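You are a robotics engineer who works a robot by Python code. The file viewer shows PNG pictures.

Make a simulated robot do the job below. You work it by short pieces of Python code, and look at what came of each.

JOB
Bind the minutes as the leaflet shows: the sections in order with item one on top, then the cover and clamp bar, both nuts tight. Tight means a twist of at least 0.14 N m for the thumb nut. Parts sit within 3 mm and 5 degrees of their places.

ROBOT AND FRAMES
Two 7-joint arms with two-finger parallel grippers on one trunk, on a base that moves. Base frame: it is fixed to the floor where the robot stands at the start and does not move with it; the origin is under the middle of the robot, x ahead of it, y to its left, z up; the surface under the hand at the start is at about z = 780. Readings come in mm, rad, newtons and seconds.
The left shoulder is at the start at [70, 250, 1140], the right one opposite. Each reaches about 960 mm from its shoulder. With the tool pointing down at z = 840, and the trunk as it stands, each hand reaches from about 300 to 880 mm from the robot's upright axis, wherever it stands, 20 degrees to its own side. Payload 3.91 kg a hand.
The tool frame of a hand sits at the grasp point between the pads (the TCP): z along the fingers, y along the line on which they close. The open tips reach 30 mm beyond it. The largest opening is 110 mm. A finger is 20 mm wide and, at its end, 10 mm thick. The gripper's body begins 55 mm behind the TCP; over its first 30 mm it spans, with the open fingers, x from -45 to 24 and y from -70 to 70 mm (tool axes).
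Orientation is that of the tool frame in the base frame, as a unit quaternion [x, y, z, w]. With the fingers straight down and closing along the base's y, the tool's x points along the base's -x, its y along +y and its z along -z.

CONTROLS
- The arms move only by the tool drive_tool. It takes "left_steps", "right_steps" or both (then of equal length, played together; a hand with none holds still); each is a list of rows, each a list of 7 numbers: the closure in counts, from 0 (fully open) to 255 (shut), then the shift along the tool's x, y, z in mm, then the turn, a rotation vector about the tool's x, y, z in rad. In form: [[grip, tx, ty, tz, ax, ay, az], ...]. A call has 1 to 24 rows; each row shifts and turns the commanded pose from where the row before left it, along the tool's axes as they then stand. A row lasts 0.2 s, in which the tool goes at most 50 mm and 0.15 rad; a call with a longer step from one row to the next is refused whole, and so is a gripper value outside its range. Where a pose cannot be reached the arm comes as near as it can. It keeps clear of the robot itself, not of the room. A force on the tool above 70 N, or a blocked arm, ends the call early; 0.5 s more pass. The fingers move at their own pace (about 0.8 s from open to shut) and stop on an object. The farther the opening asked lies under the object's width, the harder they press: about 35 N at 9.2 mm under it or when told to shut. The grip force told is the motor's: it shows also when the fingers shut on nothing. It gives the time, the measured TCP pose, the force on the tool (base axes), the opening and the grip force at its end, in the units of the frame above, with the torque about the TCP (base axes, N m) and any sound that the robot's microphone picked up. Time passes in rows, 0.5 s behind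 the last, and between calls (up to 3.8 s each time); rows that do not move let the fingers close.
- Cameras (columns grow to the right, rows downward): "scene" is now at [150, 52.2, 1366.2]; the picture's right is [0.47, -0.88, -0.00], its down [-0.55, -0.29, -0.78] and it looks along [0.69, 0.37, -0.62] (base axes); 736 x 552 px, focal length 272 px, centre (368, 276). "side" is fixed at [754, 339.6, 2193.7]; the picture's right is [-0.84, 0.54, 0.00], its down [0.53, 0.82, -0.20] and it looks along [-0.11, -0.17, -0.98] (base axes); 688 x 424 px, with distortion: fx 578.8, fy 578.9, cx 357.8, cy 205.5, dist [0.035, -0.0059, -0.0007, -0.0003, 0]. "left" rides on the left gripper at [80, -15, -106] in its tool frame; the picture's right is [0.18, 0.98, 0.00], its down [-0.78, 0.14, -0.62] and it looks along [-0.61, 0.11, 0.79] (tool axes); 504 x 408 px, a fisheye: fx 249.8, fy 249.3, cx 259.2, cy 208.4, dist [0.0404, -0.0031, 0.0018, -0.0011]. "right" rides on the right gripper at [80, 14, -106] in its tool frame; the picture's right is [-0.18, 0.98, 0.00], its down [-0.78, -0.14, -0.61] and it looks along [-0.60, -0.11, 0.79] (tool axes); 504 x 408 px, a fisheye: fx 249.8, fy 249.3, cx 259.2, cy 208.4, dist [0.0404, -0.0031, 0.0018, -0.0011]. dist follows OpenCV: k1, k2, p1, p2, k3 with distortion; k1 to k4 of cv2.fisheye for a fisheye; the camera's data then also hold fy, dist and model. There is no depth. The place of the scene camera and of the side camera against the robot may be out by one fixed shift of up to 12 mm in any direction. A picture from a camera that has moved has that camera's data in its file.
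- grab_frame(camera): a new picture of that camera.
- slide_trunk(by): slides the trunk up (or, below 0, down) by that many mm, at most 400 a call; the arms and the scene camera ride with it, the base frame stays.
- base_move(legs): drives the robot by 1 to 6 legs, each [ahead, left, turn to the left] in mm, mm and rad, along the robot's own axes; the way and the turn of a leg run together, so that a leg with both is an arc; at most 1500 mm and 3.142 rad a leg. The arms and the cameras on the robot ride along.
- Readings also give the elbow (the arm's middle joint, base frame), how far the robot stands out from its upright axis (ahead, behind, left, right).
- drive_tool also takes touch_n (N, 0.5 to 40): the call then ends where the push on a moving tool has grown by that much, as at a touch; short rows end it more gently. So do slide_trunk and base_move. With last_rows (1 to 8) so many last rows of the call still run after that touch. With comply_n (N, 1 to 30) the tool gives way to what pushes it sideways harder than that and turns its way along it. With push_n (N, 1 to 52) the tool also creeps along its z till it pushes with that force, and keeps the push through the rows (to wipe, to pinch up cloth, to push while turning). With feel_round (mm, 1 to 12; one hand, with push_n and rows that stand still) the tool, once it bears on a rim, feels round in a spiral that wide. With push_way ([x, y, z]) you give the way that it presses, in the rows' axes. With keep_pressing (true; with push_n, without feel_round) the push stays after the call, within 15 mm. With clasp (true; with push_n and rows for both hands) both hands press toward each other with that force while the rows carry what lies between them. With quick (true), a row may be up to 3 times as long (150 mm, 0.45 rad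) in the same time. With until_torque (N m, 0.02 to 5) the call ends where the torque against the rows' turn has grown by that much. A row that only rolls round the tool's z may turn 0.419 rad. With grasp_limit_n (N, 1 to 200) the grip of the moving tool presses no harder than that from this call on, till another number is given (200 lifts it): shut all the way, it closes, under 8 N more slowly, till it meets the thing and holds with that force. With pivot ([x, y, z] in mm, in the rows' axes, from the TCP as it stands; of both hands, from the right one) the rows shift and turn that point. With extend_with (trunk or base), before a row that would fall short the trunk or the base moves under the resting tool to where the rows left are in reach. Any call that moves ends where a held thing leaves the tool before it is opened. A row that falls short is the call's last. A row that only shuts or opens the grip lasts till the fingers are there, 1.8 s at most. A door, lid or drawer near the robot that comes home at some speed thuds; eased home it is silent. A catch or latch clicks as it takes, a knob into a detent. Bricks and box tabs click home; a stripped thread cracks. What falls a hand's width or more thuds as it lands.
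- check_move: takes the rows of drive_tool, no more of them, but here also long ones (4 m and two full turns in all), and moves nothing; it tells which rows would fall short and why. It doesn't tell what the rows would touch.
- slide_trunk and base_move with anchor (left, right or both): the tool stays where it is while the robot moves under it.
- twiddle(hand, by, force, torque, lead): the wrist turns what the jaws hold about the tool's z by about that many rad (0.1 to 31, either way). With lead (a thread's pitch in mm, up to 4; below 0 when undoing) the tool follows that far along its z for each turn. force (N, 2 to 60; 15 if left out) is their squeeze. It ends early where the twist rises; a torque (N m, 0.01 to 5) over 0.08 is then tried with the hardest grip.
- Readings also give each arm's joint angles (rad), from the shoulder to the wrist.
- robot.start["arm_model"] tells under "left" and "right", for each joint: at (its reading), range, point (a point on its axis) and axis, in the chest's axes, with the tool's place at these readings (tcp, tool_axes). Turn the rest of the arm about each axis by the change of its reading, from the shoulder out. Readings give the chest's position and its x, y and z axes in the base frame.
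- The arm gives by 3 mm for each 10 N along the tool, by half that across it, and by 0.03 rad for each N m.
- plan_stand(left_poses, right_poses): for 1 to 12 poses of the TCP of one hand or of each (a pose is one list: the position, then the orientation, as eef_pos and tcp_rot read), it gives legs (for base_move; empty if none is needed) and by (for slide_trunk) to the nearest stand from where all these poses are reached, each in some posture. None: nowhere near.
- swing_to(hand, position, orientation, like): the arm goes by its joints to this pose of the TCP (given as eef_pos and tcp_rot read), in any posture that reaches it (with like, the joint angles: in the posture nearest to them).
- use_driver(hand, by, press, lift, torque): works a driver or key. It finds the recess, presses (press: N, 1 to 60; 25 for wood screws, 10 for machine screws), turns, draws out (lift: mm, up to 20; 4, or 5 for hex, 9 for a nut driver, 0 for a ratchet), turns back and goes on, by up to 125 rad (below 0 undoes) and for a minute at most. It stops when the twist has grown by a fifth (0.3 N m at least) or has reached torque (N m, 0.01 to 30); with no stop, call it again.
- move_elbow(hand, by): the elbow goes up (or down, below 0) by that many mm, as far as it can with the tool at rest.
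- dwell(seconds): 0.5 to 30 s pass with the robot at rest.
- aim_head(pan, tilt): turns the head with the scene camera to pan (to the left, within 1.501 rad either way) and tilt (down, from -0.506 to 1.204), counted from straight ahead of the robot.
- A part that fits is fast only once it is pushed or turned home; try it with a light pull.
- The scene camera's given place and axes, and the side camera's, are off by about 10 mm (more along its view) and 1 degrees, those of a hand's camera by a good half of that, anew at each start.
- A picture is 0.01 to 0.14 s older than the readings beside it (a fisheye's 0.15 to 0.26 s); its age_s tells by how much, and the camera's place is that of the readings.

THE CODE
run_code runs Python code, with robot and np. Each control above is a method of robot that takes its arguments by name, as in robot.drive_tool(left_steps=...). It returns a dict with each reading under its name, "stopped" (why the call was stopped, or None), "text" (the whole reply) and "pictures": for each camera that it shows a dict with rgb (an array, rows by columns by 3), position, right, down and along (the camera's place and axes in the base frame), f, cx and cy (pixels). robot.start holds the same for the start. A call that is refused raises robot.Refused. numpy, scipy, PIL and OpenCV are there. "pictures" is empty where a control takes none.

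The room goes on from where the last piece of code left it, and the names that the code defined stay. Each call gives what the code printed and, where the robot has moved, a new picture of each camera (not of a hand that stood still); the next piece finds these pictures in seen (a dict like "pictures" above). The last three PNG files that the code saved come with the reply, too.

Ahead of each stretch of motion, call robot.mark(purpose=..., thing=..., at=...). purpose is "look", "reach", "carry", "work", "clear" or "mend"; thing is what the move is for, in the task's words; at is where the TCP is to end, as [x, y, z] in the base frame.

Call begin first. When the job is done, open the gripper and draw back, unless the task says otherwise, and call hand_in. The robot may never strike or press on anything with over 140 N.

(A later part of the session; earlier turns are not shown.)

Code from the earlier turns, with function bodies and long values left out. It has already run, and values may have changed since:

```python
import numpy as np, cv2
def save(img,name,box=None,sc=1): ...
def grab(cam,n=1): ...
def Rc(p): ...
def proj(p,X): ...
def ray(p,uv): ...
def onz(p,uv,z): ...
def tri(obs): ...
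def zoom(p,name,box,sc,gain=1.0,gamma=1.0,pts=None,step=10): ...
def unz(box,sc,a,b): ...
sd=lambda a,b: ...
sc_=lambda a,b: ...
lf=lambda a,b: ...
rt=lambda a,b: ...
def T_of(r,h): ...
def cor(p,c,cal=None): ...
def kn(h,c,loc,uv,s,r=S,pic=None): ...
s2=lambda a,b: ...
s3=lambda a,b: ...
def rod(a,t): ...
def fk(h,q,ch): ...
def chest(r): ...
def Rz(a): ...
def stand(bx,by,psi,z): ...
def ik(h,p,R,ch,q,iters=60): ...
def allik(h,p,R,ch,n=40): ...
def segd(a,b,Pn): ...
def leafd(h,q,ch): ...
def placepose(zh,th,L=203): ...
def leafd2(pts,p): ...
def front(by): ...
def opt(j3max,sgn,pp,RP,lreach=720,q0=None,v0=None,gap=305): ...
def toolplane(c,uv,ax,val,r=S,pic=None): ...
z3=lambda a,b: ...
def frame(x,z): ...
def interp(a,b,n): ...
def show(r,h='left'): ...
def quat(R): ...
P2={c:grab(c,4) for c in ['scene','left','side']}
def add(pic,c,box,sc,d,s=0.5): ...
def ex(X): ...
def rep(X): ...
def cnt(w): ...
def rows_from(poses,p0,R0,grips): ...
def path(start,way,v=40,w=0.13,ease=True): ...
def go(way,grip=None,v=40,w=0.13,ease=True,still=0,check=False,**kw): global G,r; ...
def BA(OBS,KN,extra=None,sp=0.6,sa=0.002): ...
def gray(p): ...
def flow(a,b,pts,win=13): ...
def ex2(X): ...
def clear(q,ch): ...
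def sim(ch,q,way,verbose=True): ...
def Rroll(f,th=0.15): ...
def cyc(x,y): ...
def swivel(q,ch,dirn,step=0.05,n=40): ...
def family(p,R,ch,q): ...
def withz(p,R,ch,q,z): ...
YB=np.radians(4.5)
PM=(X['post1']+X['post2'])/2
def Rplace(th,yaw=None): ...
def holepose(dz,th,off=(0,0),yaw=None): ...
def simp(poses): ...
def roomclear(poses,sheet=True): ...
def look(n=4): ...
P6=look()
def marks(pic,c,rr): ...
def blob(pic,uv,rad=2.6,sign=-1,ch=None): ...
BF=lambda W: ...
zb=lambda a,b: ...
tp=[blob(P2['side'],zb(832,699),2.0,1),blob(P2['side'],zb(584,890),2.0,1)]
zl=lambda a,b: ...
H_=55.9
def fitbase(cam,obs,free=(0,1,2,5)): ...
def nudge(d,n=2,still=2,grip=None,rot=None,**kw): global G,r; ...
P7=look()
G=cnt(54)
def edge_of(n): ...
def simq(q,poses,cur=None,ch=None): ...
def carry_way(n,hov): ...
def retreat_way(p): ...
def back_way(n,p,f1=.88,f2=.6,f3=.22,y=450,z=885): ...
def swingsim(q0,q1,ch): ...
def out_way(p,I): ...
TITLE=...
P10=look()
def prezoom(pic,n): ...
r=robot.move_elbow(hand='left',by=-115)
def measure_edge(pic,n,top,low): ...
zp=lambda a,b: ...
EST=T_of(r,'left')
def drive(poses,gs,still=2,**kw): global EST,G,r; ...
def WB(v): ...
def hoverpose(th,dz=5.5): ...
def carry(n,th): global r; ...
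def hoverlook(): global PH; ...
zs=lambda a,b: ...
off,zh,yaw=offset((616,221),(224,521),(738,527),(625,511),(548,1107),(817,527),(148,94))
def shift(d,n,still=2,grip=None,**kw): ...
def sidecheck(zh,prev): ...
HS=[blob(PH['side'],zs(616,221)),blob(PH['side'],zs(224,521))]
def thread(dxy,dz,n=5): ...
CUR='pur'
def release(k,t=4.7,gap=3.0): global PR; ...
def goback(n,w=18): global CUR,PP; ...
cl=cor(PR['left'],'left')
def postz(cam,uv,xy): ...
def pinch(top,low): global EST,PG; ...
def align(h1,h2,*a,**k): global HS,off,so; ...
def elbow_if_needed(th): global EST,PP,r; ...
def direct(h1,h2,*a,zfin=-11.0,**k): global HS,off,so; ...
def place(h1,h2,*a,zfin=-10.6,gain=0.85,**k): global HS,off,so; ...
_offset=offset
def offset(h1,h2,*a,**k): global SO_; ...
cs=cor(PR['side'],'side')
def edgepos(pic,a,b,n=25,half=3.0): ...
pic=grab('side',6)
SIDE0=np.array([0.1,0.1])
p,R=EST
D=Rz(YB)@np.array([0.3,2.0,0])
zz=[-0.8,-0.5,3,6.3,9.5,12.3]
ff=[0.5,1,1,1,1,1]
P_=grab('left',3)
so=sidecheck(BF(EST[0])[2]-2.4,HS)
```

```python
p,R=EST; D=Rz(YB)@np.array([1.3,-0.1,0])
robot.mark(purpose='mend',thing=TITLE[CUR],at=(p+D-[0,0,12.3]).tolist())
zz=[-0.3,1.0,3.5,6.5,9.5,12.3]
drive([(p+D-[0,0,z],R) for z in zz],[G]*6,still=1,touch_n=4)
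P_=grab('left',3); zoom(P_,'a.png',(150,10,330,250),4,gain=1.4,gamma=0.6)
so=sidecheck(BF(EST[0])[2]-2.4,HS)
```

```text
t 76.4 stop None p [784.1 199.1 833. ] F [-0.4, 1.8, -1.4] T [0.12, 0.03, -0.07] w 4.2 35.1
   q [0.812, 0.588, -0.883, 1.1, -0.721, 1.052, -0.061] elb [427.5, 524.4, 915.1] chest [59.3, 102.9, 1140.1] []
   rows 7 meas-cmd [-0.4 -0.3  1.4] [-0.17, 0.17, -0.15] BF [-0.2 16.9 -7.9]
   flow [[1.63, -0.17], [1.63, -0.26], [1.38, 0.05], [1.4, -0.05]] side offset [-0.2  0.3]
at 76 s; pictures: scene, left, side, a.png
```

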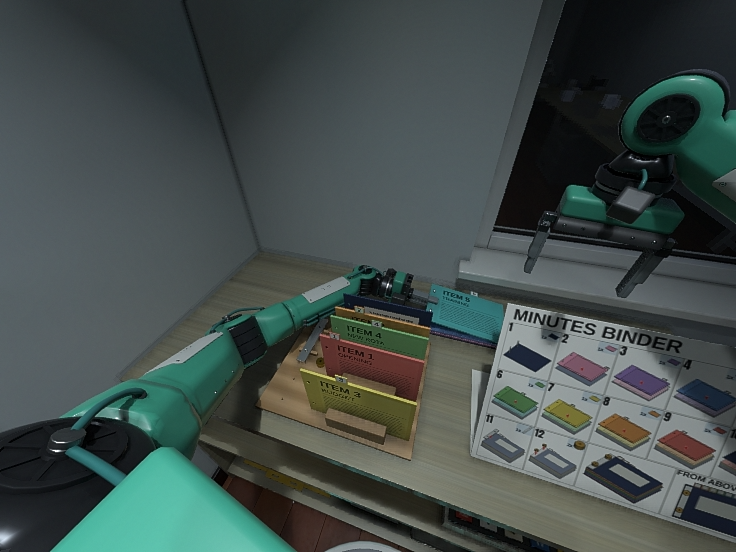

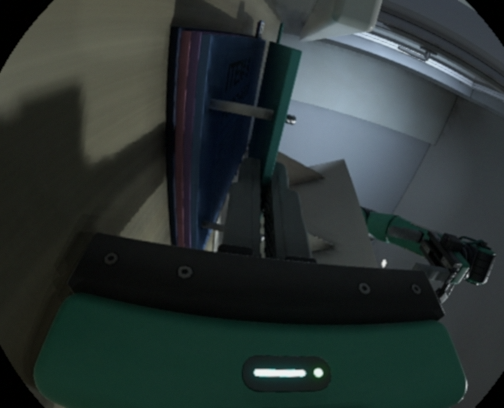

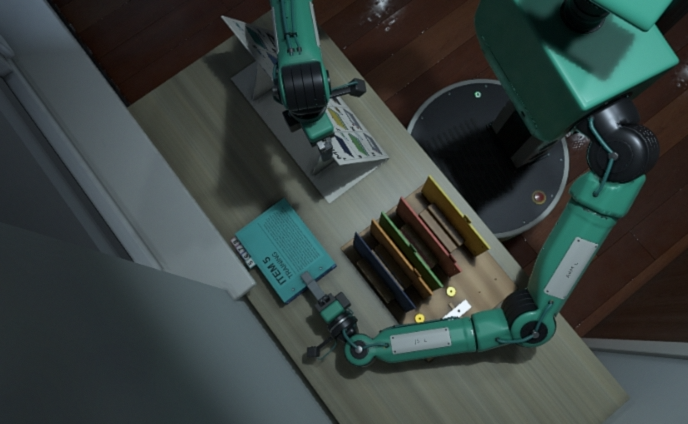

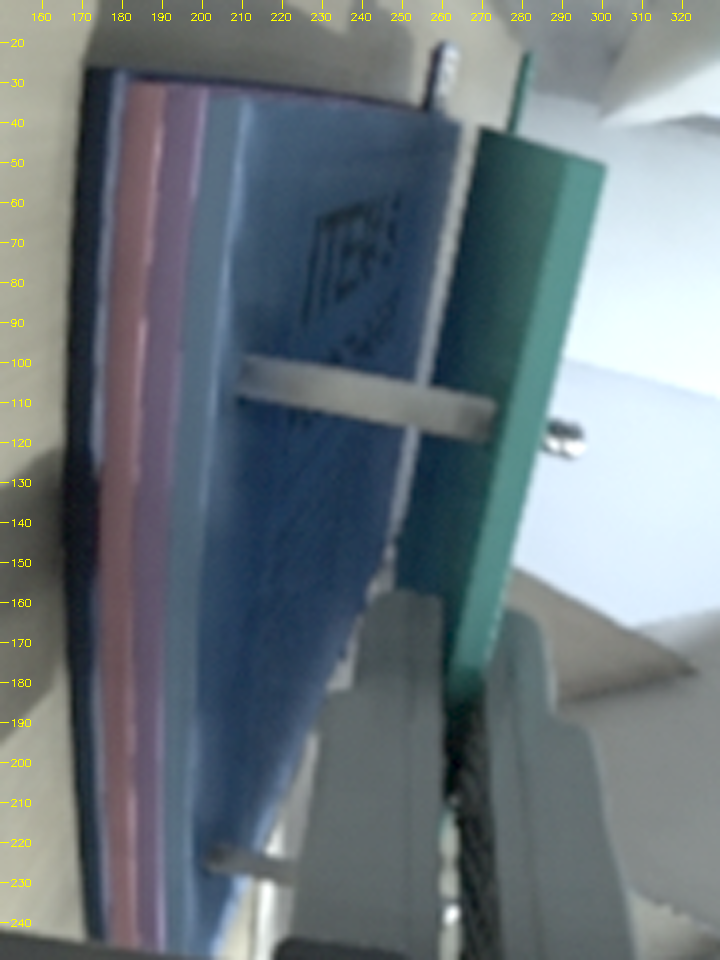

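```python
robot.mark(purpose='carry',thing=TITLE[CUR],at=(EST[0]-[0,0,1.5]).tolist())
shift([0.1,0.2,-1.5],1,still=1,touch_n=4)
P_=grab('left',3); zoom(P_,'c.png',(150,10,330,250),4,gain=1.4,gamma=0.6)
if r['stopped'] is None and r['left_force'][2]<1: release(3,t=4.55)
```

```text
t 77.2 stop None p [784.  200.7 830.6] F [-0.3, 1.8, -1.0] T [0.07, 0.03, -0.05] w 4.2 34.6
   q [0.81, 0.586, -0.881, 1.096, -0.721, 1.054, -0.066] elb [425.4, 524.8, 912.2] chest [59.2, 103.0, 1140.1] []
   rows 2 meas-cmd [-0.4  1.2 -0.1] [-0.1, 0.1, -0.09] BF [ -0.2  18.5 -10.3]
open to 32.1
t 79.6 stop None p [782.5 244.1 833.6] F [0.5, -0.7, 0.3] T [-0.05, -0.05, 0.0] w 32.4 0.1
   q [0.794, 0.649, -0.855, 1.091, -0.693, 1.119, -0.082] elb [418.3, 545.9, 920.0] chest [59.3, 102.8, 1140.1] []
   rows 8 meas-cmd [ 1.8 -0.7  1. ] [0.1, -0.01, -0.14] BF [ 1.8 61.9 -7.3]
at 80 s; pictures: scene, left, side, c.png, a.png, b.png
```

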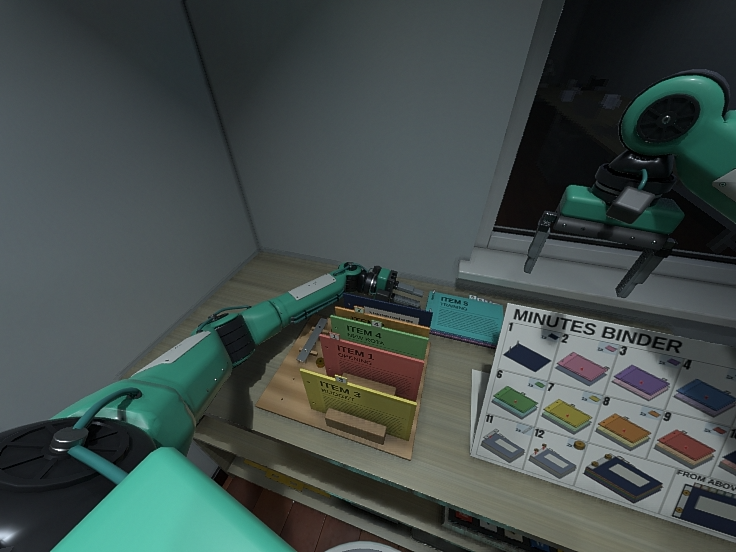

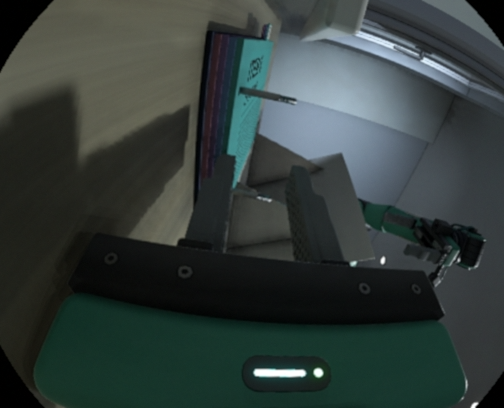

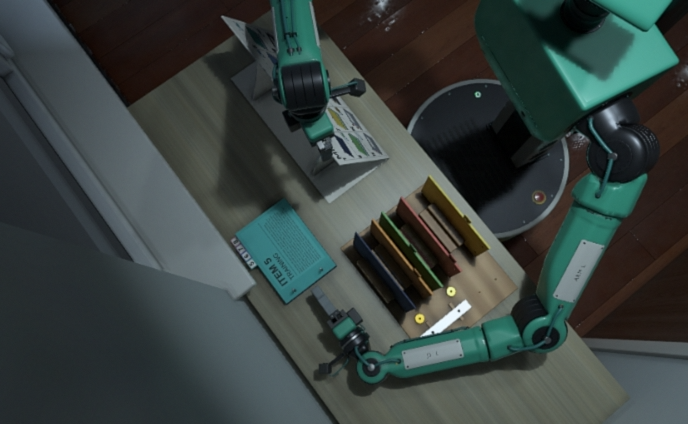

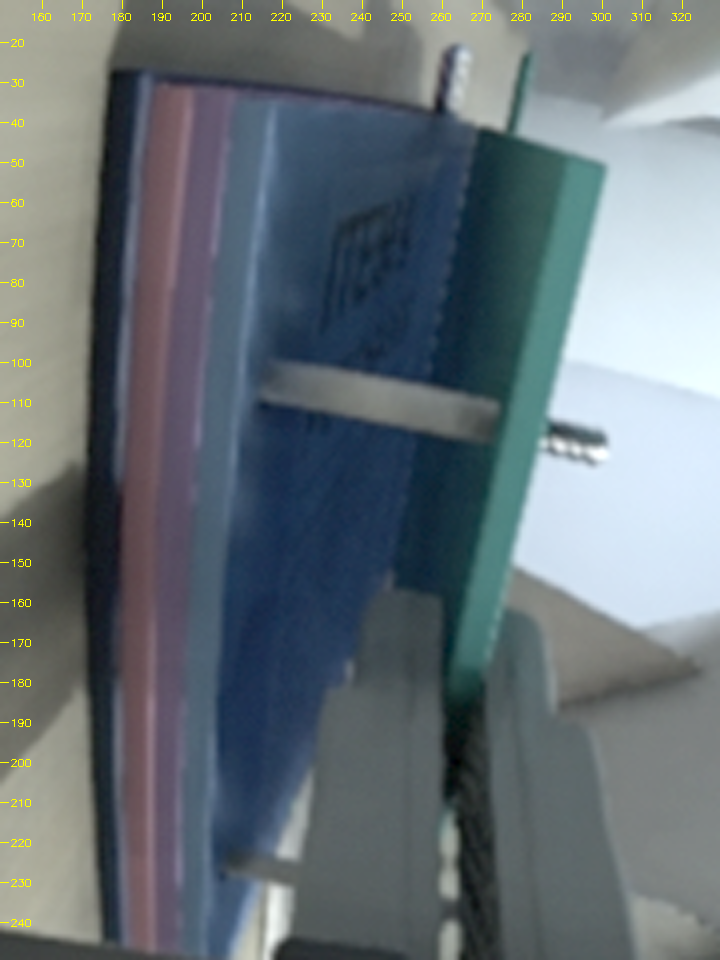

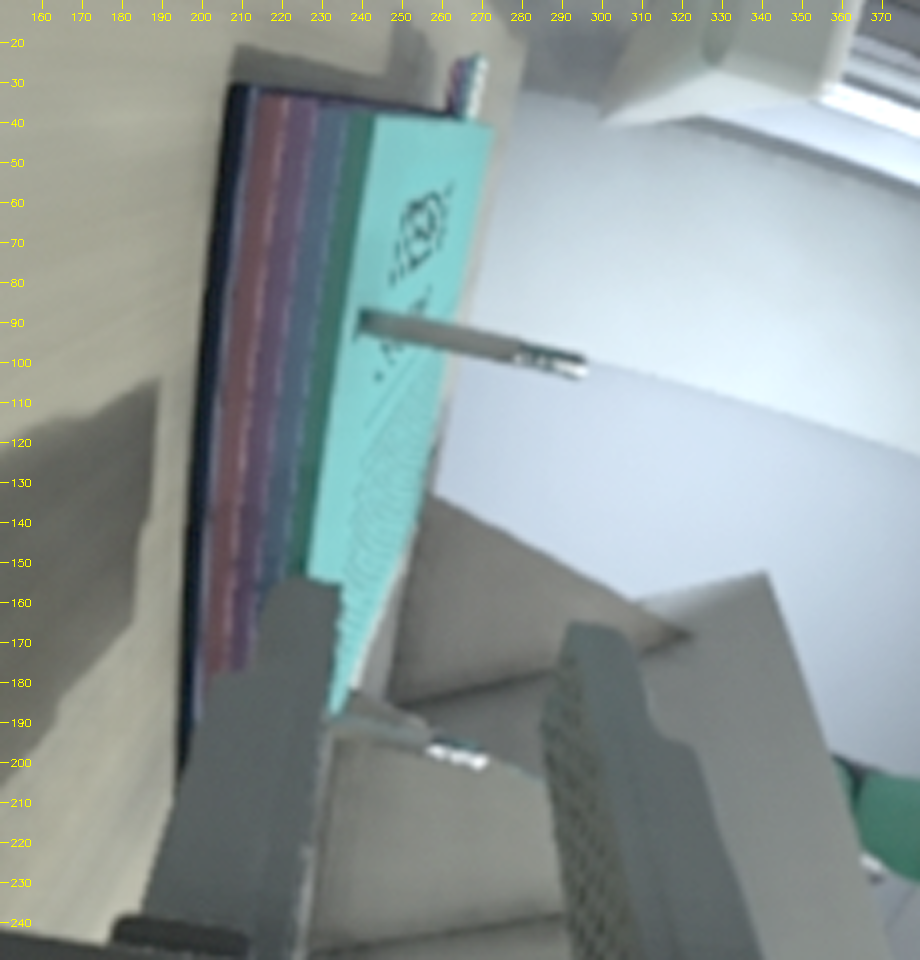

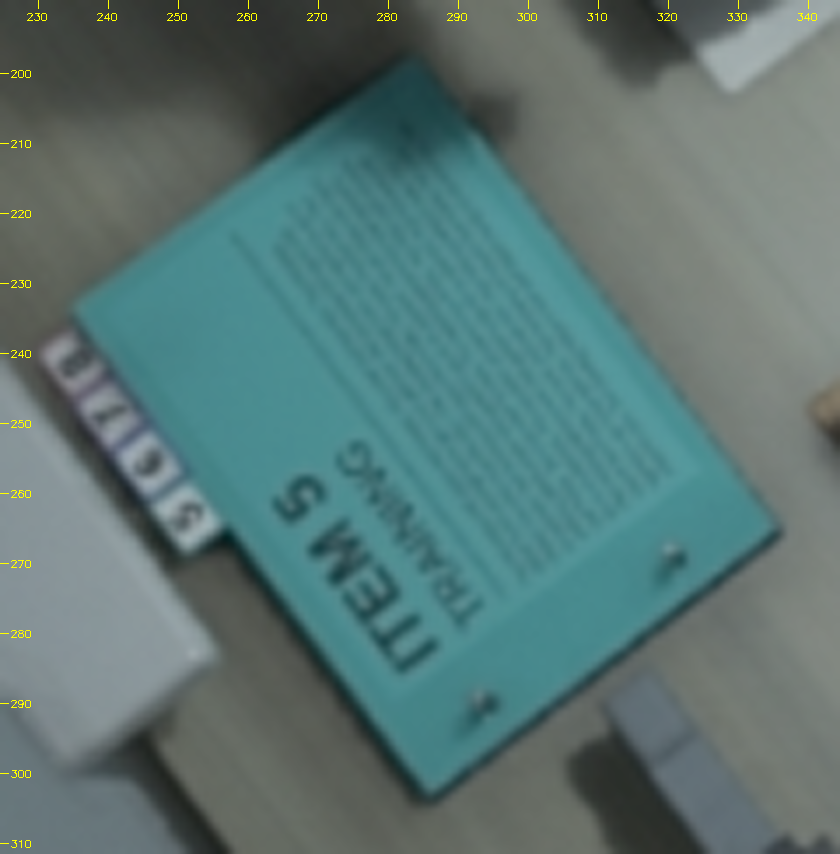

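```python
def creep(a,b):
    q=np.array([[234.5,241],[239.7,248.5]]); n=flow(a,b,q,6); cs=cor(b,'side')
    d=[BF(onz(cs,v,792))-BF(onz(cs,u,792)) for u,v in zip(q,n)]; return np.round(np.array(d)[:,:2],2).tolist()
print('since item 5 hover',creep(PH['side'],PR['side']),'since item 8',creep(P10['side'],PR['side'])[0])
cs=cor(PR['side'],'side'); print('tips',[BF(onz(cs,blob(PR['side'],u+[.3,.5],1.6,1,0),840.9)) for u in tp])
cl=cor(PR['left'],'left'); print(postz(cl,zz(360,321),(40,0)),postz(cl,zz(588,368),(40,0)),postz(cl,zz(518,353),(40,0)))
PR5=PR
goback('gre',17); elbow_if_needed(np.radians(6.7))
```

```text
since item 5 hover [[-4.52, 95.65], [16.61, -41.86]] since item 8 [0.11, 67.32]
tips [array([-39.4,   0.8,  -0. ]), array([39.4,  0.5, -0. ])]
Traceback (most recent call last):
  File "code64", line 6, in <module>
    cl=cor(PR['left'],'left'); print(postz(cl,zz(360,321),(40,0)),postz(cl,zz(588,368),(40,0)),postz(cl,zz(518,353),(40,0)))
                                              ~~^^^^^^^^^
TypeError: 'list' object is not callable
at 80 s; pictures: none, as the robot has not moved
```

```python
def match(a,b,uv,half=3,rng=2,up=8):
    def patch(p,h):
        s=np.arange(-h*up,h*up+1)/up; xx,yy=np.meshgrid(uv[0]+s,uv[1]+s)
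        return cv2.remap(gray(p).astype(np.float32),xx.astype(np.float32),yy.astype(np.float32),cv2.INTER_CUBIC)
    m=cv2.matchTemplate(patch(b,half+rng),patch(a,half),cv2.TM_CCOEFF_NORMED); j,i=np.unravel_index(m.argmax(),m.shape)
    return np.array([i,j])/up-rng,m.max()
def creep(a,b,pts=((234.5,241),(239.7,248.5),(245.5,256))):
    cs=cor(b,'side'); out=[]
    for u in pts:
        d,s=match(a,b,u,2); out.append(np.round((BF(onz(cs,np.array(u)+d,792))-BF(onz(cs,u,792)))[:2],1).tolist()+[round(float(s),2)])
    return out
print('since item 8',creep(P10['side'],PR['side'])[0])
zr=lambda a,b:unz((150,10),4,a,b)
cl=cor(PR['left'],'left'); print(postz(cl,zr(360,321),(40,0)),postz(cl,zr(588,368),(40,0)),postz(cl,zr(518,353),(40,0)))
PR5=PR; SIDE0=np.array([0.1,0.55])
goback('gre',17); elbow_if_needed(np.radians(6.7))
```

```text
since item 8 [-0.1, 0.4, 0.93]
[ 41.2  -0.3 -36.8] [41.5 -0.3  1. ] [ 41.3  -0.3 -10.5]
13 [ 20. 304.  29.  99. 795.] 37.0
end q [-0.16, 1.04, -0.09, 1.71, -0.5, 1.22, -1.76] elbow [174. 687. 937.] clear rack/table/wall [62. 41. 52.]
t 82.8 stop None p [547.2 413.7 860.7] F [-0.9, 0.0, -0.1] T [0.02, -0.01, -0.02] w 17.2 0.0
   q [-0.157, 1.044, -0.105, 1.716, -0.497, 1.204, -1.754] elb [174.8, 686.2, 937.4] chest [57.3, 104.8, 1140.5] []
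   rows 15 meas-cmd [ 0.  -2.8 -0.4] [-0.12, 0.22, 0.29] BF [-219.5  249.4   19.8]
carry as is: ok True wall 27 max dq 0.19
at 83 s; pictures: scene, left, side, a.png
```

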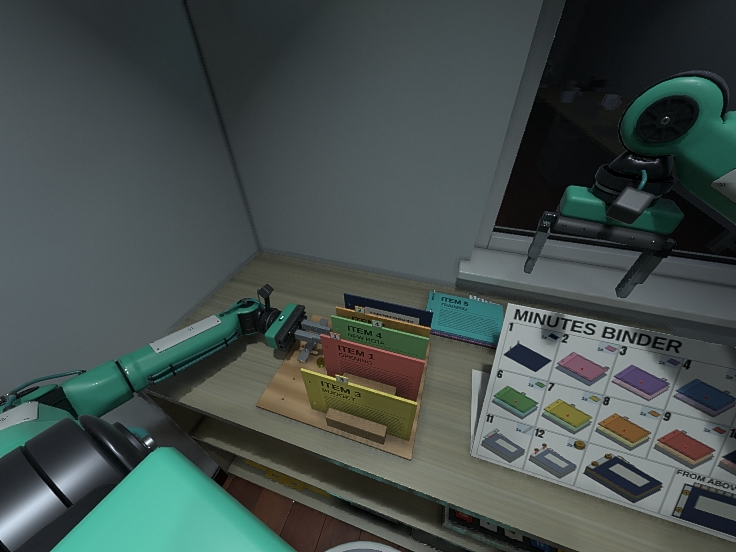

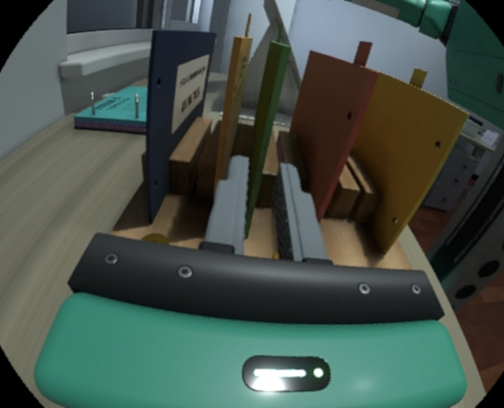

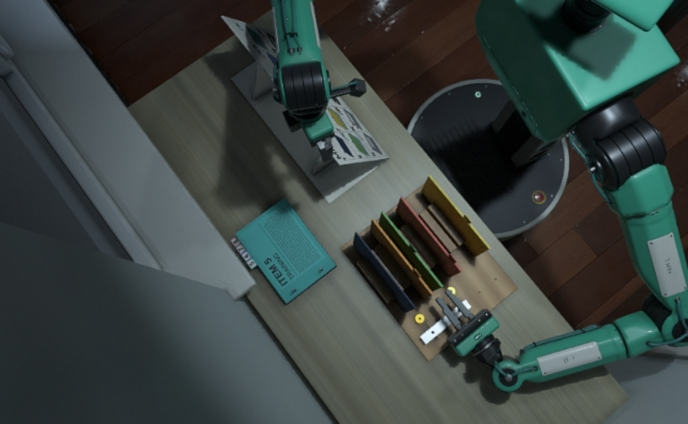

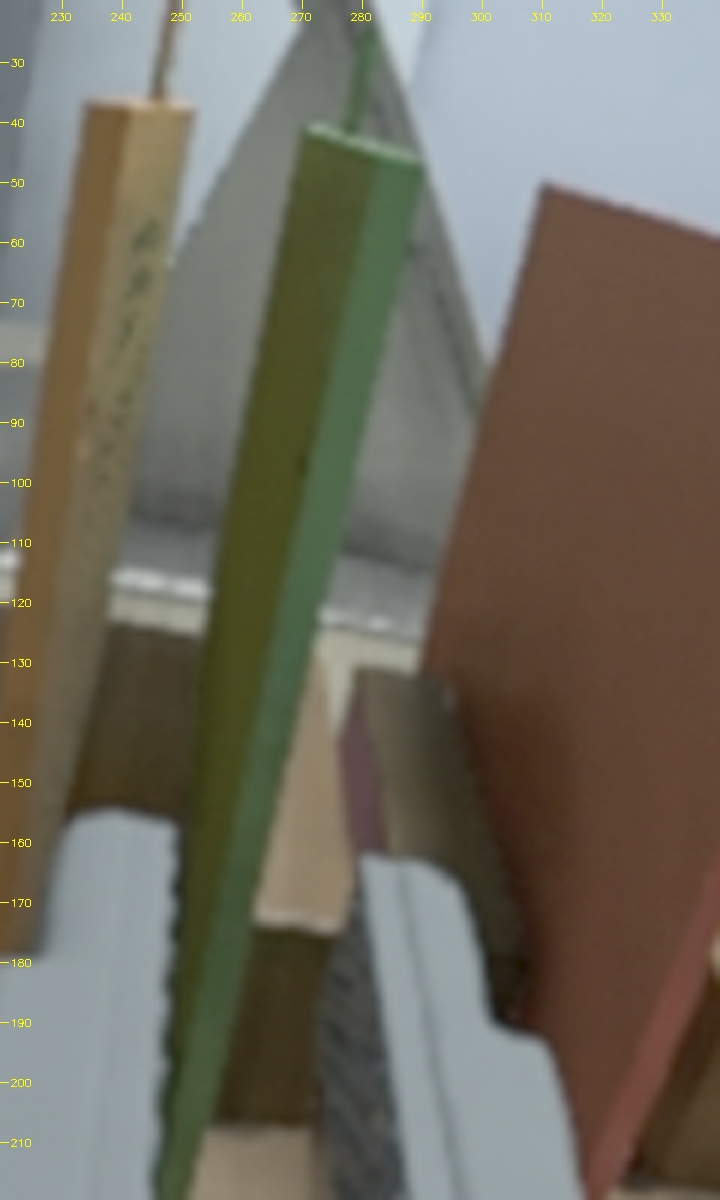

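```python
AIM=np.array([0.3,0.6])
pinch((401,159),(172,1198))
carry('gre',np.radians(6.7)); hoverlook()
```

```text
top [74.8  1.7 45.6] low [-50.9   1.   45.6] mid [ 0.8  1.3 45.6]
edge [550.8 368.2 862.1] map [550.  368.1 861.1]
t 84.3 stop None p [548.4 374.2 863.9] F [2.1, 0.7, 0.4] T [0.01, -0.07, 0.07] w 4.3 35.1
   q [-0.108, 1.005, -0.161, 1.78, -0.552, 1.117, -1.717] elb [178.8, 676.3, 922.4] chest [57.7, 104.7, 1140.5] []
   rows 6 meas-cmd [-2.   0.   1.5] [0.0, -0.11, 0.52] BF [-221.4  209.9   23. ]
23 [ 24. 108.  32.  13. 801.]
end q [0.85, 0.62, -0.95, 1.12, -0.64, 1.03, -0.08] elbow [430. 535. 928.] clear rack/table/wall [27. 50. 25.]
t 89.4 stop None p [785.2 200.  849. ] F [-0.1, 0.1, -1.5] T [0.1, 0.03, 0.01] w 4.3 34.3
   q [0.843, 0.614, -0.929, 1.124, -0.66, 1.033, -0.063] elb [431.1, 534.1, 926.4] chest [59.6, 103.9, 1140.3] []
   rows 24 meas-cmd [ 0.7 -0.4 -0.7] [0.12, -0.0, -0.2] BF [ 1.  17.7  8.1]
at 90 s; pictures: scene, left, side, c.png, a.png, b.png
```

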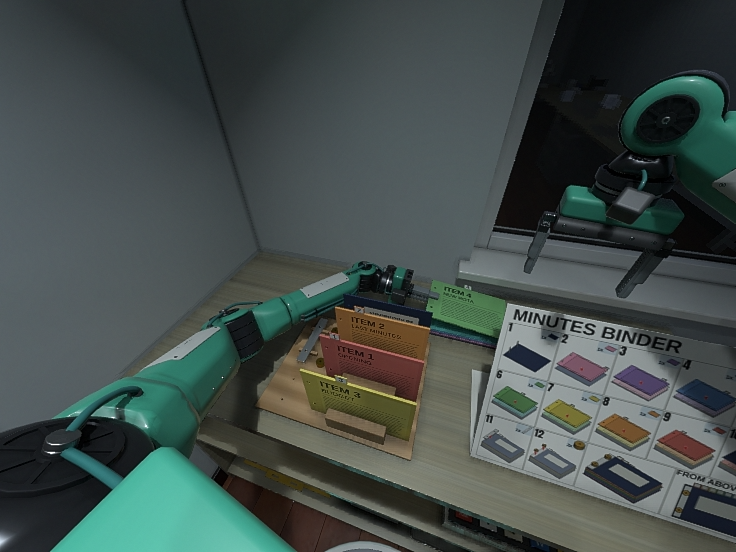

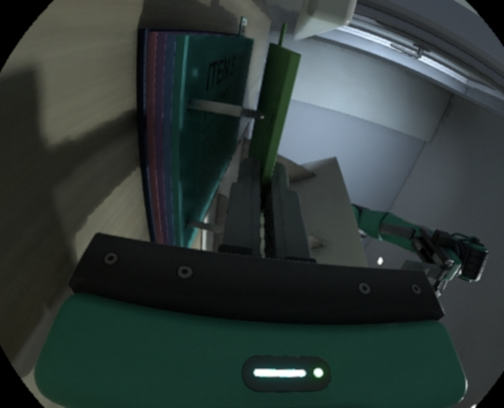

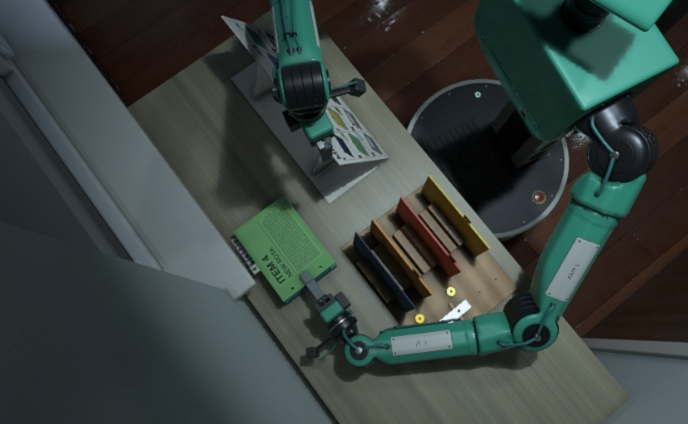

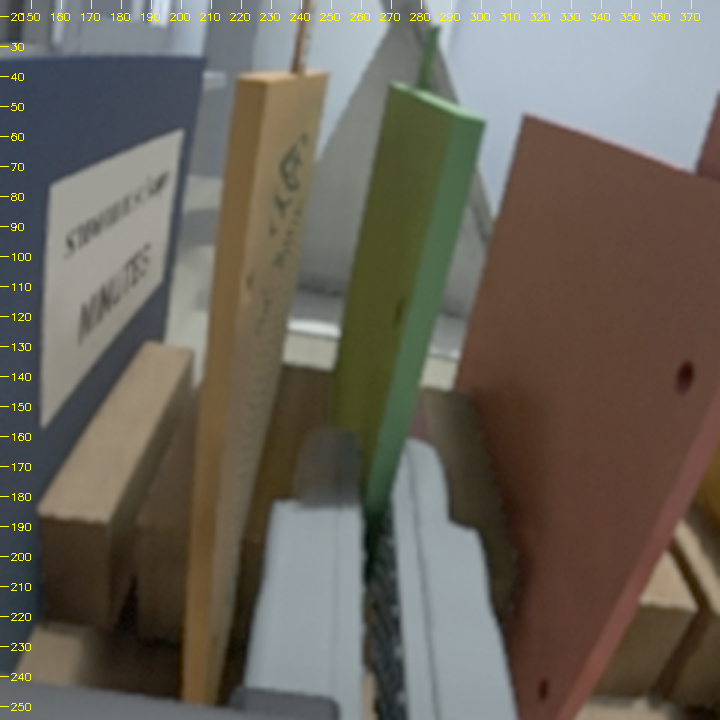

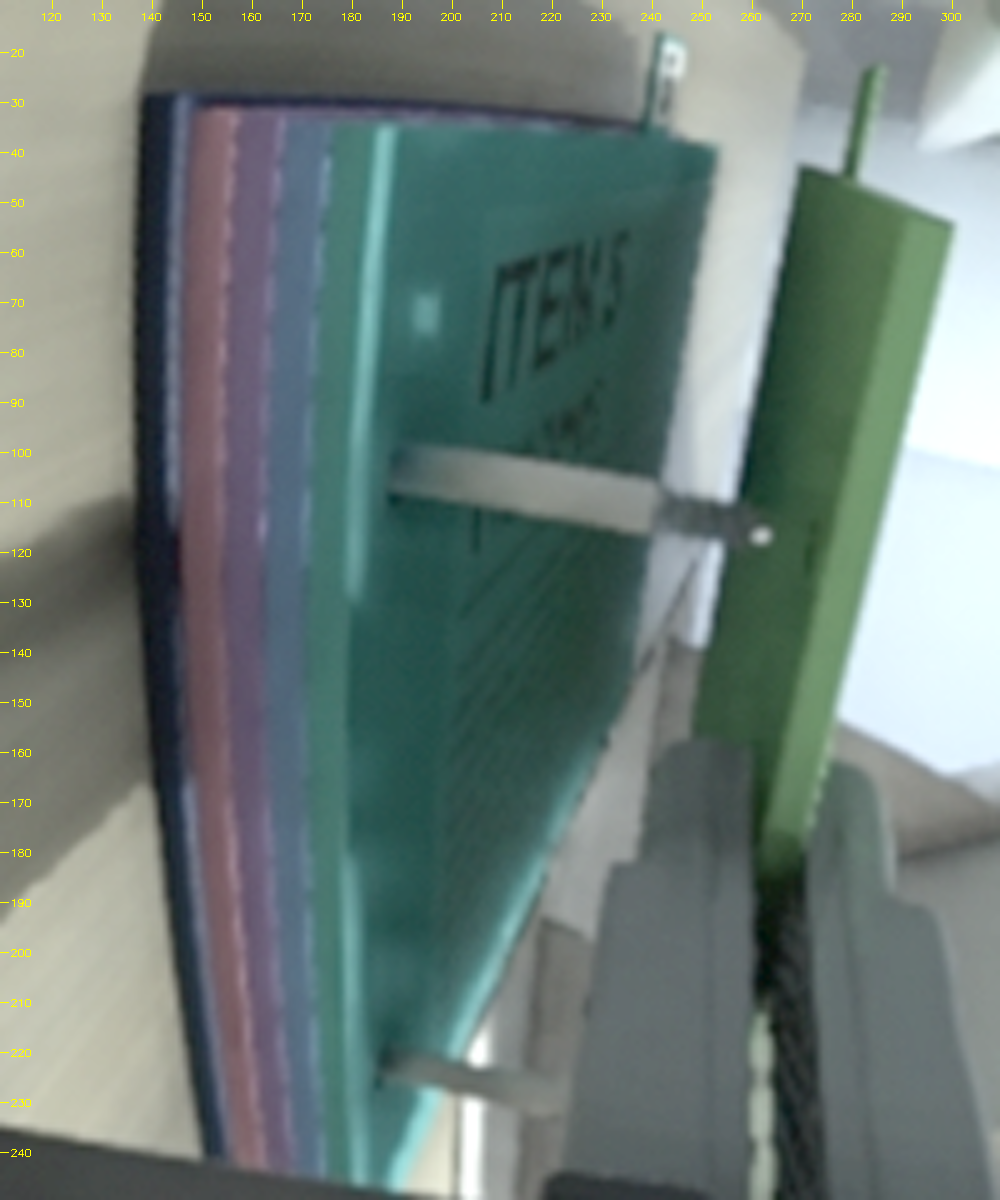

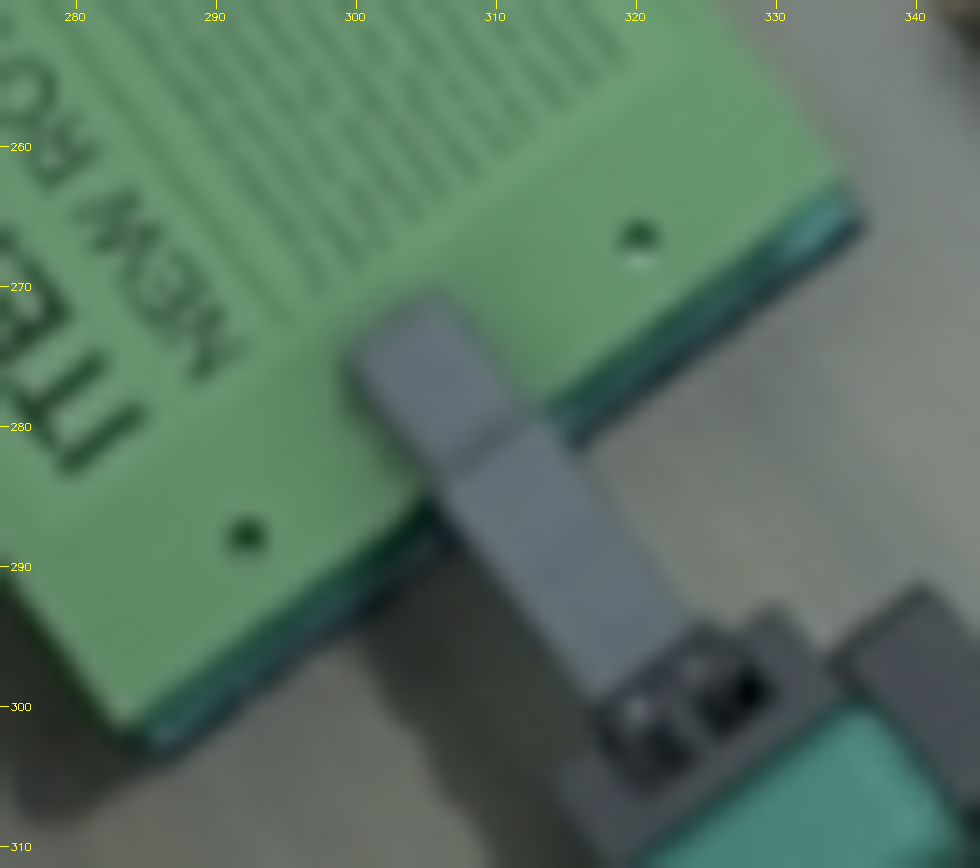

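```python
H6=[blob(P6['side'],zb(836,682)),blob(P6['side'],zb(582,876))]
def holes_by_print(pic,guess):
    g=np.array(guess)-H6[1]; gi=np.round(g)
    sh=dict(pic); sh['rgb']=np.roll(pic['rgb'],(-int(gi[1]),-int(gi[0])),(0,1))
    d,s=match(P6['side'],sh,(277.3,274.0),6,2,12); print('   print match',round(float(s),2))
    return [h+gi+d for h in H6]
hp=holes_by_print(PH['side'],zs(247,536)); print(np.round(hp,2).tolist(),np.round([blob(PH['side'],zs(639,236)),blob(PH['side'],zs(247,536))],2).tolist())
print(np.round(holes_by_print(P7['side'],[291.8,288.6]),2).tolist())
def offset(h1,h2,tip,sh2,sh1,hole,corner=None,byprint=True):
    global SO_,HS
    cl=cor(PH['left'],'left'); cs=cor(PH['side'],'side'); p,R=T_of(r,'left')
    obs=[((40,0,0),zl(*tip),(0.8,0.5)),((40,0,-11.3),zl(*sh2),(1.5,0.4)),((-40,0,-12),zl(*sh1),(3,0.4))]
    if corner: obs.append(((75.3,13.5,-H_),zl(*corner),(0.7,2)))
    d,e=fitbase(cl,[(m,u,np.array(s)) for m,u,s in obs],(0,1,2))
    zh=BF(p+R@[0,0.85,17.7])[2]-d[2]
    hb=[blob(PH['side'],zs(*h)) for h in(h1,h2)]; HS=holes_by_print(PH['side'],hb[1]) if byprint else hb
    Wb=np.array([BF(onz(cs,u,PM[2]+zh+0.3)) for u in hb]); W=np.array([BF(onz(cs,u,PM[2]+zh+0.3)) for u in HS])
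    so=W.mean(0)[:2]-SIDE0; SO_=so
    fc=toolplane('left',FARC,2,215.7,r,cl)[0]-toolplane('left',NEARC,2,5.7,r,cl)[0]
    yaw=np.degrees(np.arctan2(*(R[:,0]@Rz(YB))[[1,0]]))+np.degrees((fc-0.55)/210)
    dr=ray(cl,zl(*hole))@Rz(YB); o=BF(cl['position']); post=np.array([40+d[0],d[1]]); nrm=np.array([-dr[1],dr[0]]); nrm/=np.linalg.norm(nrm); nrm*=np.sign(nrm[0])
    perp=(o[:2]-post)@nrm
    print('base by left',d[:3],'hole mid height',round(zh,1),'| side',so,'blobs',Wb.mean(0)[:2]-SIDE0,'yaw',round(yaw,2),'| perp left',round(perp,2),'side',round(so@nrm,2))
    off=so+nrm*(perp-so@nrm)*0.5; print('offset',off); return off,zh,yaw
FARC=zl(800,165); NEARC=zl(905,200)
_=offset((639,236),(247,536),(771,529),(661,511),(555,1112),(813,547),(180,96))
```

```text
print match 0.99
[[320.26, 266.36], [292.12, 287.95]] [[320.13, 266.41], [292.14, 287.86]]
   print match 0.99
[[320.09, 267.03], [291.95, 288.62]]
   print match 0.99
base by left [0.2 3.2 1.1] hole mid height 6.0 | side [-1.  -1.5] blobs [-1.  -1.6] yaw -0.77 | perp left -0.51 side -0.53
offset [-1.  -1.5]
at 90 s; pictures: none, as the robot has not moved
```

```python
def offset(h1,h2,tip,sh2,sh1,hole,corner=None,byprint=True):
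    global SO_,HS
    cl=cor(PH['left'],'left'); cs=cor(PH['side'],'side'); p,R=T_of(r,'left')
    obs=[((40,0,0),zl(*tip),(0.8,0.5)),((40,0,-11.3),zl(*sh2),(1.5,0.4)),((-40,0,-12),zl(*sh1),(3,0.4))]
    if corner: obs.append(((75.3,13.5,-H_),zl(*corner),(0.7,2)))
    d,e=fitbase(cl,[(m,u,np.array(s)) for m,u,s in obs],(0,1,2))
    zh=BF(p+R@[0,0.85,17.7])[2]-d[2]
    hb=[blob(PH['side'],zs(*h)) for h in(h1,h2)]; HS=holes_by_print(PH['side'],hb[1]) if byprint else hb
    Wb=np.array([BF(onz(cs,u,PM[2]+zh+0.3)) for u in hb]); W=np.array([BF(onz(cs,u,PM[2]+zh+0.3)) for u in HS])
    so=W.mean(0)[:2]-SIDE0; SO_=so; yaw=np.degrees(np.arctan2(Wb[1,1]-Wb[0,1],Wb[1,0]-Wb[0,0]))
    dr=ray(cl,zl(*hole))@Rz(YB); o=BF(cl['position']); post=np.array([40+d[0],d[1]]); nrm=np.array([-dr[1],dr[0]]); nrm/=np.linalg.norm(nrm); nrm*=np.sign(nrm[0])
    perp=(o[:2]-post)@nrm
    print('base by left',d[:3],'hole mid height',round(zh,1),'| side',so,'blobs',Wb.mean(0)[:2]-SIDE0,'yaw',round(yaw,2),'| perp left',round(perp,2),'side',round(so@nrm,2))
    off=so+nrm*(perp-so@nrm)*0.5; print('offset',off); return off,zh,yaw
def lower(off,zh,zfin,gain=0.9,touch=4):
    global so,P_
    p,R=EST; dz=zh-zfin; n=5 if dz<17.5 else 6
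    zs_=np.concatenate([[min(1.0,max(zh-3,-0.3))],np.linspace(max(zh-2.2,1.0),dz,n)])
    ps=[(p+Rz(YB)@[-off[0]*gain,-off[1]*gain-0.4*max(0,z-(zh-2))/13,-z],R) for z in zs_]
    robot.mark(purpose='carry',thing=TITLE[CUR],at=ps[-1][0].tolist())
    z0=BF(T_of(r,'left')[0])[2]
    drive(ps,[G]*len(ps),still=1,touch_n=touch)
    P_=grab('left',3); zoom(P_,'a.png',(150,10,330,250),4,gain=1.4,gamma=0.6)
    so=sidecheck(zh+BF(T_of(r,'left')[0])[2]-z0 if r['stopped'] else zfin,HS)
def place(h1,h2,*a,zfin=-10.6,gain=0.9,**k):
    global off,zh
    off,zh,yaw=offset(h1,h2,*a,**k); bias=off-SO_; z1=min(zh,4.8)
    if np.linalg.norm(off)>2.3 or abs(yaw)>0.6:
        p,R=EST; D=Rz(YB)@np.array([-off[0]*gain,-off[1]*gain,z1-zh]); hm=p+R@[0,0,17.7]; rot=np.radians(-yaw) if abs(yaw)>0.45 else 0; ps=[]
        for t in(.5,1): R2=Rz(rot*t)@R; ps.append((hm+D*t-R2@[0,0,17.7],R2))
        robot.mark(purpose='carry',thing=TITLE[CUR],at=ps[-1][0].tolist()); drive(ps,[G]*2,still=1)
        off=sidecheck(z1,HS)+bias; print('   left over',off); zh=z1
        if np.linalg.norm(off)>2.3: return
    lower(off,zh,zfin)
place((639,236),(247,536),(771,529),(661,511),(555,1112),(813,547),(180,96),zfin=-10.3)
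```

```text
print match 0.99
base by left [0.2 3.2 1.1] hole mid height 6.0 | side [-1.  -1.5] blobs [-1.  -1.6] yaw -0.06 | perp left -0.51 side -0.53
offset [-1.  -1.5]
t 91.8 stop stopped in row 7 (left hand): the force on the tool changed by as much as was asked; the commanded pose now lies on the row's line, as far along as the tool got p [784.8 200.3 836. ] F [0.8, 0.7, -0.6] T [0.09, 0.01, 0.0] w 4.3 35.2
   q [0.831, 0.602, -0.925, 1.093, -0.658, 1.047, -0.091] elb [427.8, 529.5, 924.4] chest [59.7, 103.7, 1140.3] []
   rows 7 meas-cmd [-0.8 -1.   2.8] [0.07, -0.0, -0.12] BF [ 0.6 18.  -4.9]
   flow [[1.11, 1.2], [1.19, 1.12], [0.89, 1.28], [0.96, 1.23]] side offset [-1.1  0.7]
at 92 s; pictures: scene, left, side, a.png
```

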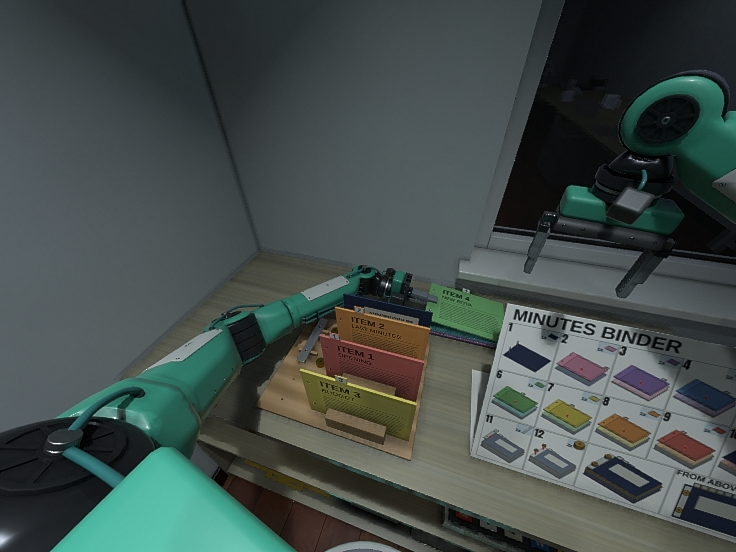

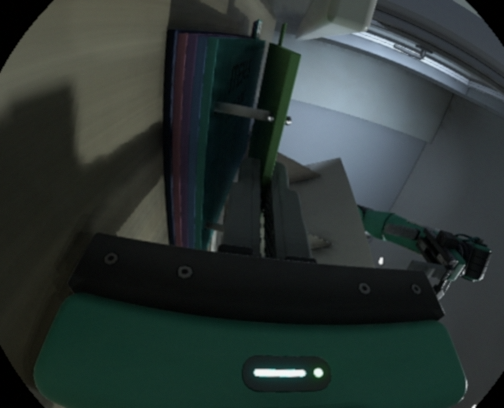

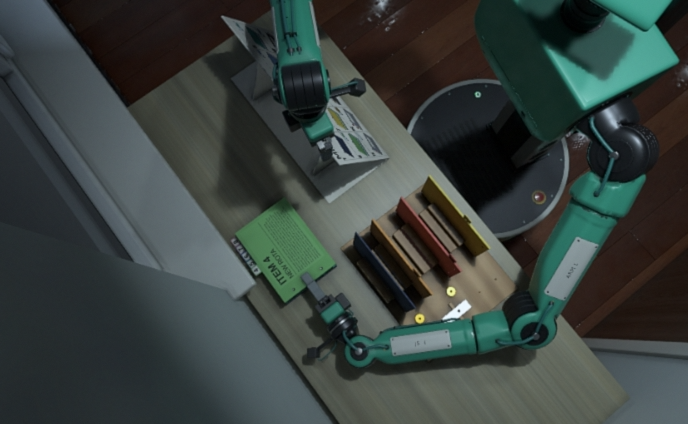

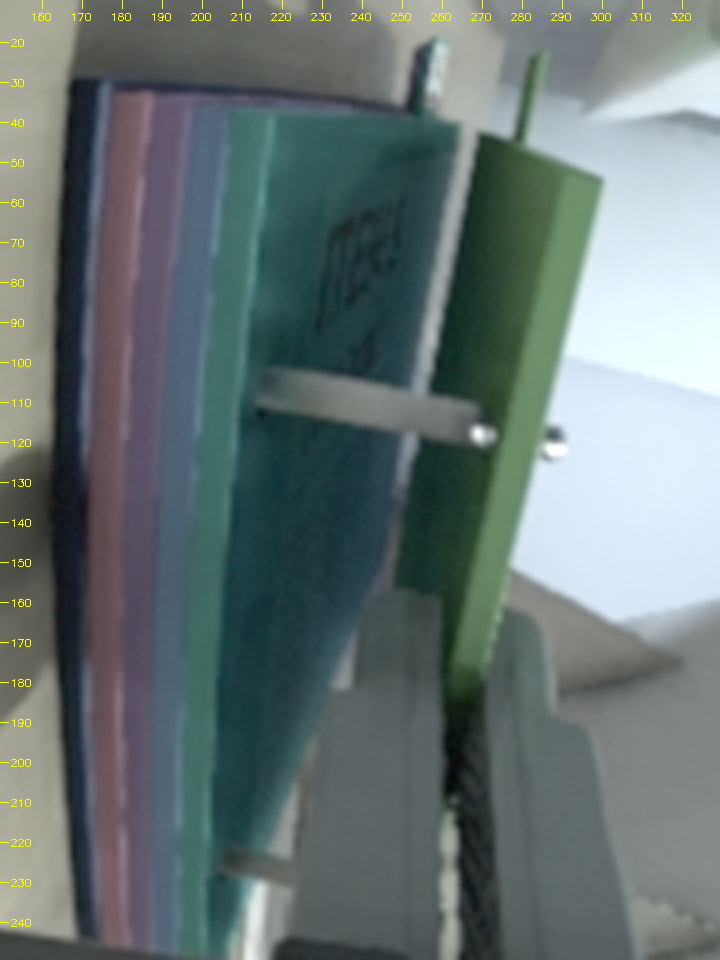

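```python
def ease(dx,dy,dz):
    global P_,so
    p,R=EST; D=Rz(YB)@np.array([dx,dy,0])
    robot.mark(purpose='carry',thing=TITLE[CUR],at=(p+D-[0,0,dz]).tolist())
    drive([(p+D-[0,0,z],R) for z in (0.2,dz/2,dz)],[G]*3,still=1,touch_n=4)
    P_=grab('left',3); zoom(P_,'c.png',(150,10,330,250),4,gain=1.4,gamma=0.6)
    so=sidecheck(BF(EST[0])[2]-2.4,HS)
ease(1.1,-0.4,3.6)
```

```text
t 93.2 stop stopped in row 4 (left hand): the force on the tool changed by as much as was asked; the commanded pose now lies on the row's line, as far along as the tool got p [786.7 201.2 832.8] F [-0.8, 0.4, -1.1] T [0.12, -0.01, -0.07] w 4.3 34.5
   q [0.833, 0.595, -0.927, 1.079, -0.658, 1.054, -0.096] elb [433.8, 529.5, 921.9] chest [59.6, 103.8, 1140.2] []
   rows 4 meas-cmd [0.8 1.2 0.4] [0.0, 0.0, 0.0] BF [ 2.6 18.8 -8.1]
   flow [[0.62, 1.56], [0.68, 1.52], [0.48, 1.55], [0.4, 1.61]] side offset [0.3 0.3]
at 93 s; pictures: scene, side, c.png
```

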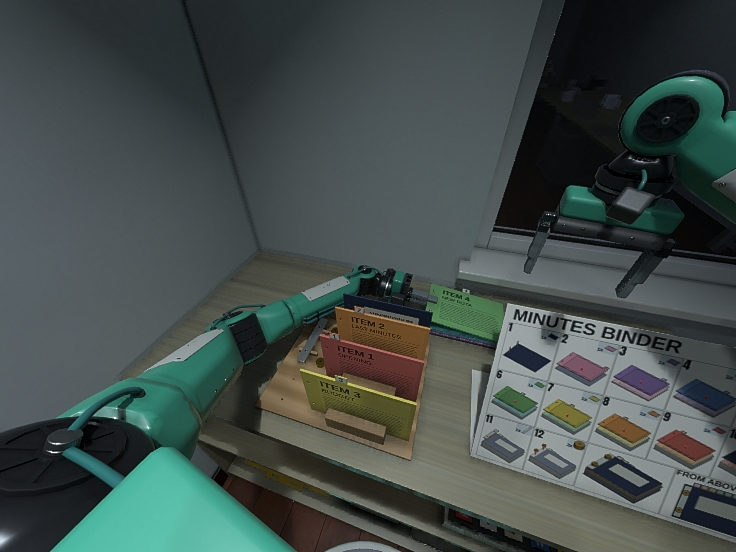

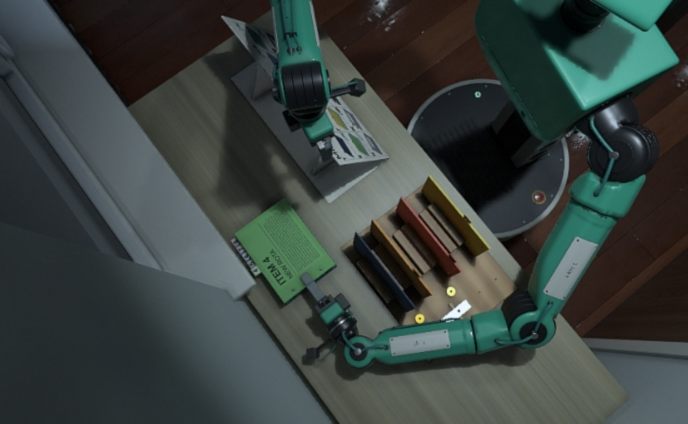

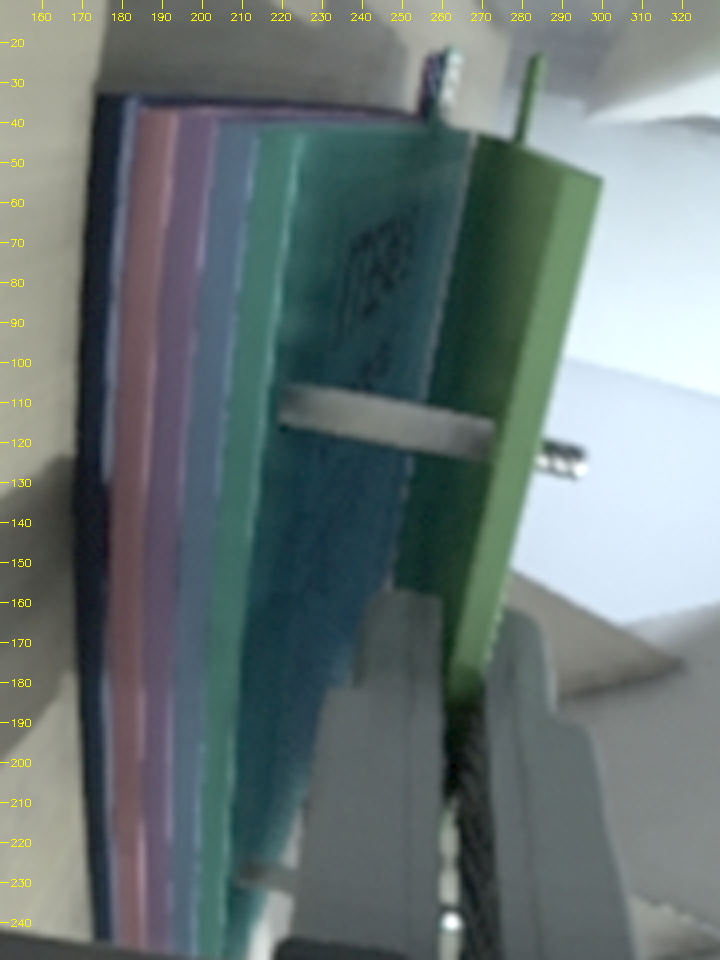

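```python
release(4,t=4.55)
print(creep(PR5['side'],PR['side']))
```

```text
open to 28.2
t 95.5 stop None p [783.8 244.6 833.7] F [0.3, 0.4, -0.3] T [0.0, -0.03, -0.01] w 28.3 0.1
   q [0.817, 0.654, -0.902, 1.073, -0.635, 1.119, -0.112] elb [419.0, 547.5, 928.0] chest [59.6, 103.9, 1140.3] []
   rows 8 meas-cmd [ 0.6 -1.5 -1.1] [0.07, 0.16, 0.01] BF [ 3.1 62.3 -7.2]
[[0.2, 0.2, 0.97], [0.2, 0.2, 0.98], [-0.1, 0.4, 0.99]]
at 96 s; pictures: scene, left, side, a.png, b.png
```

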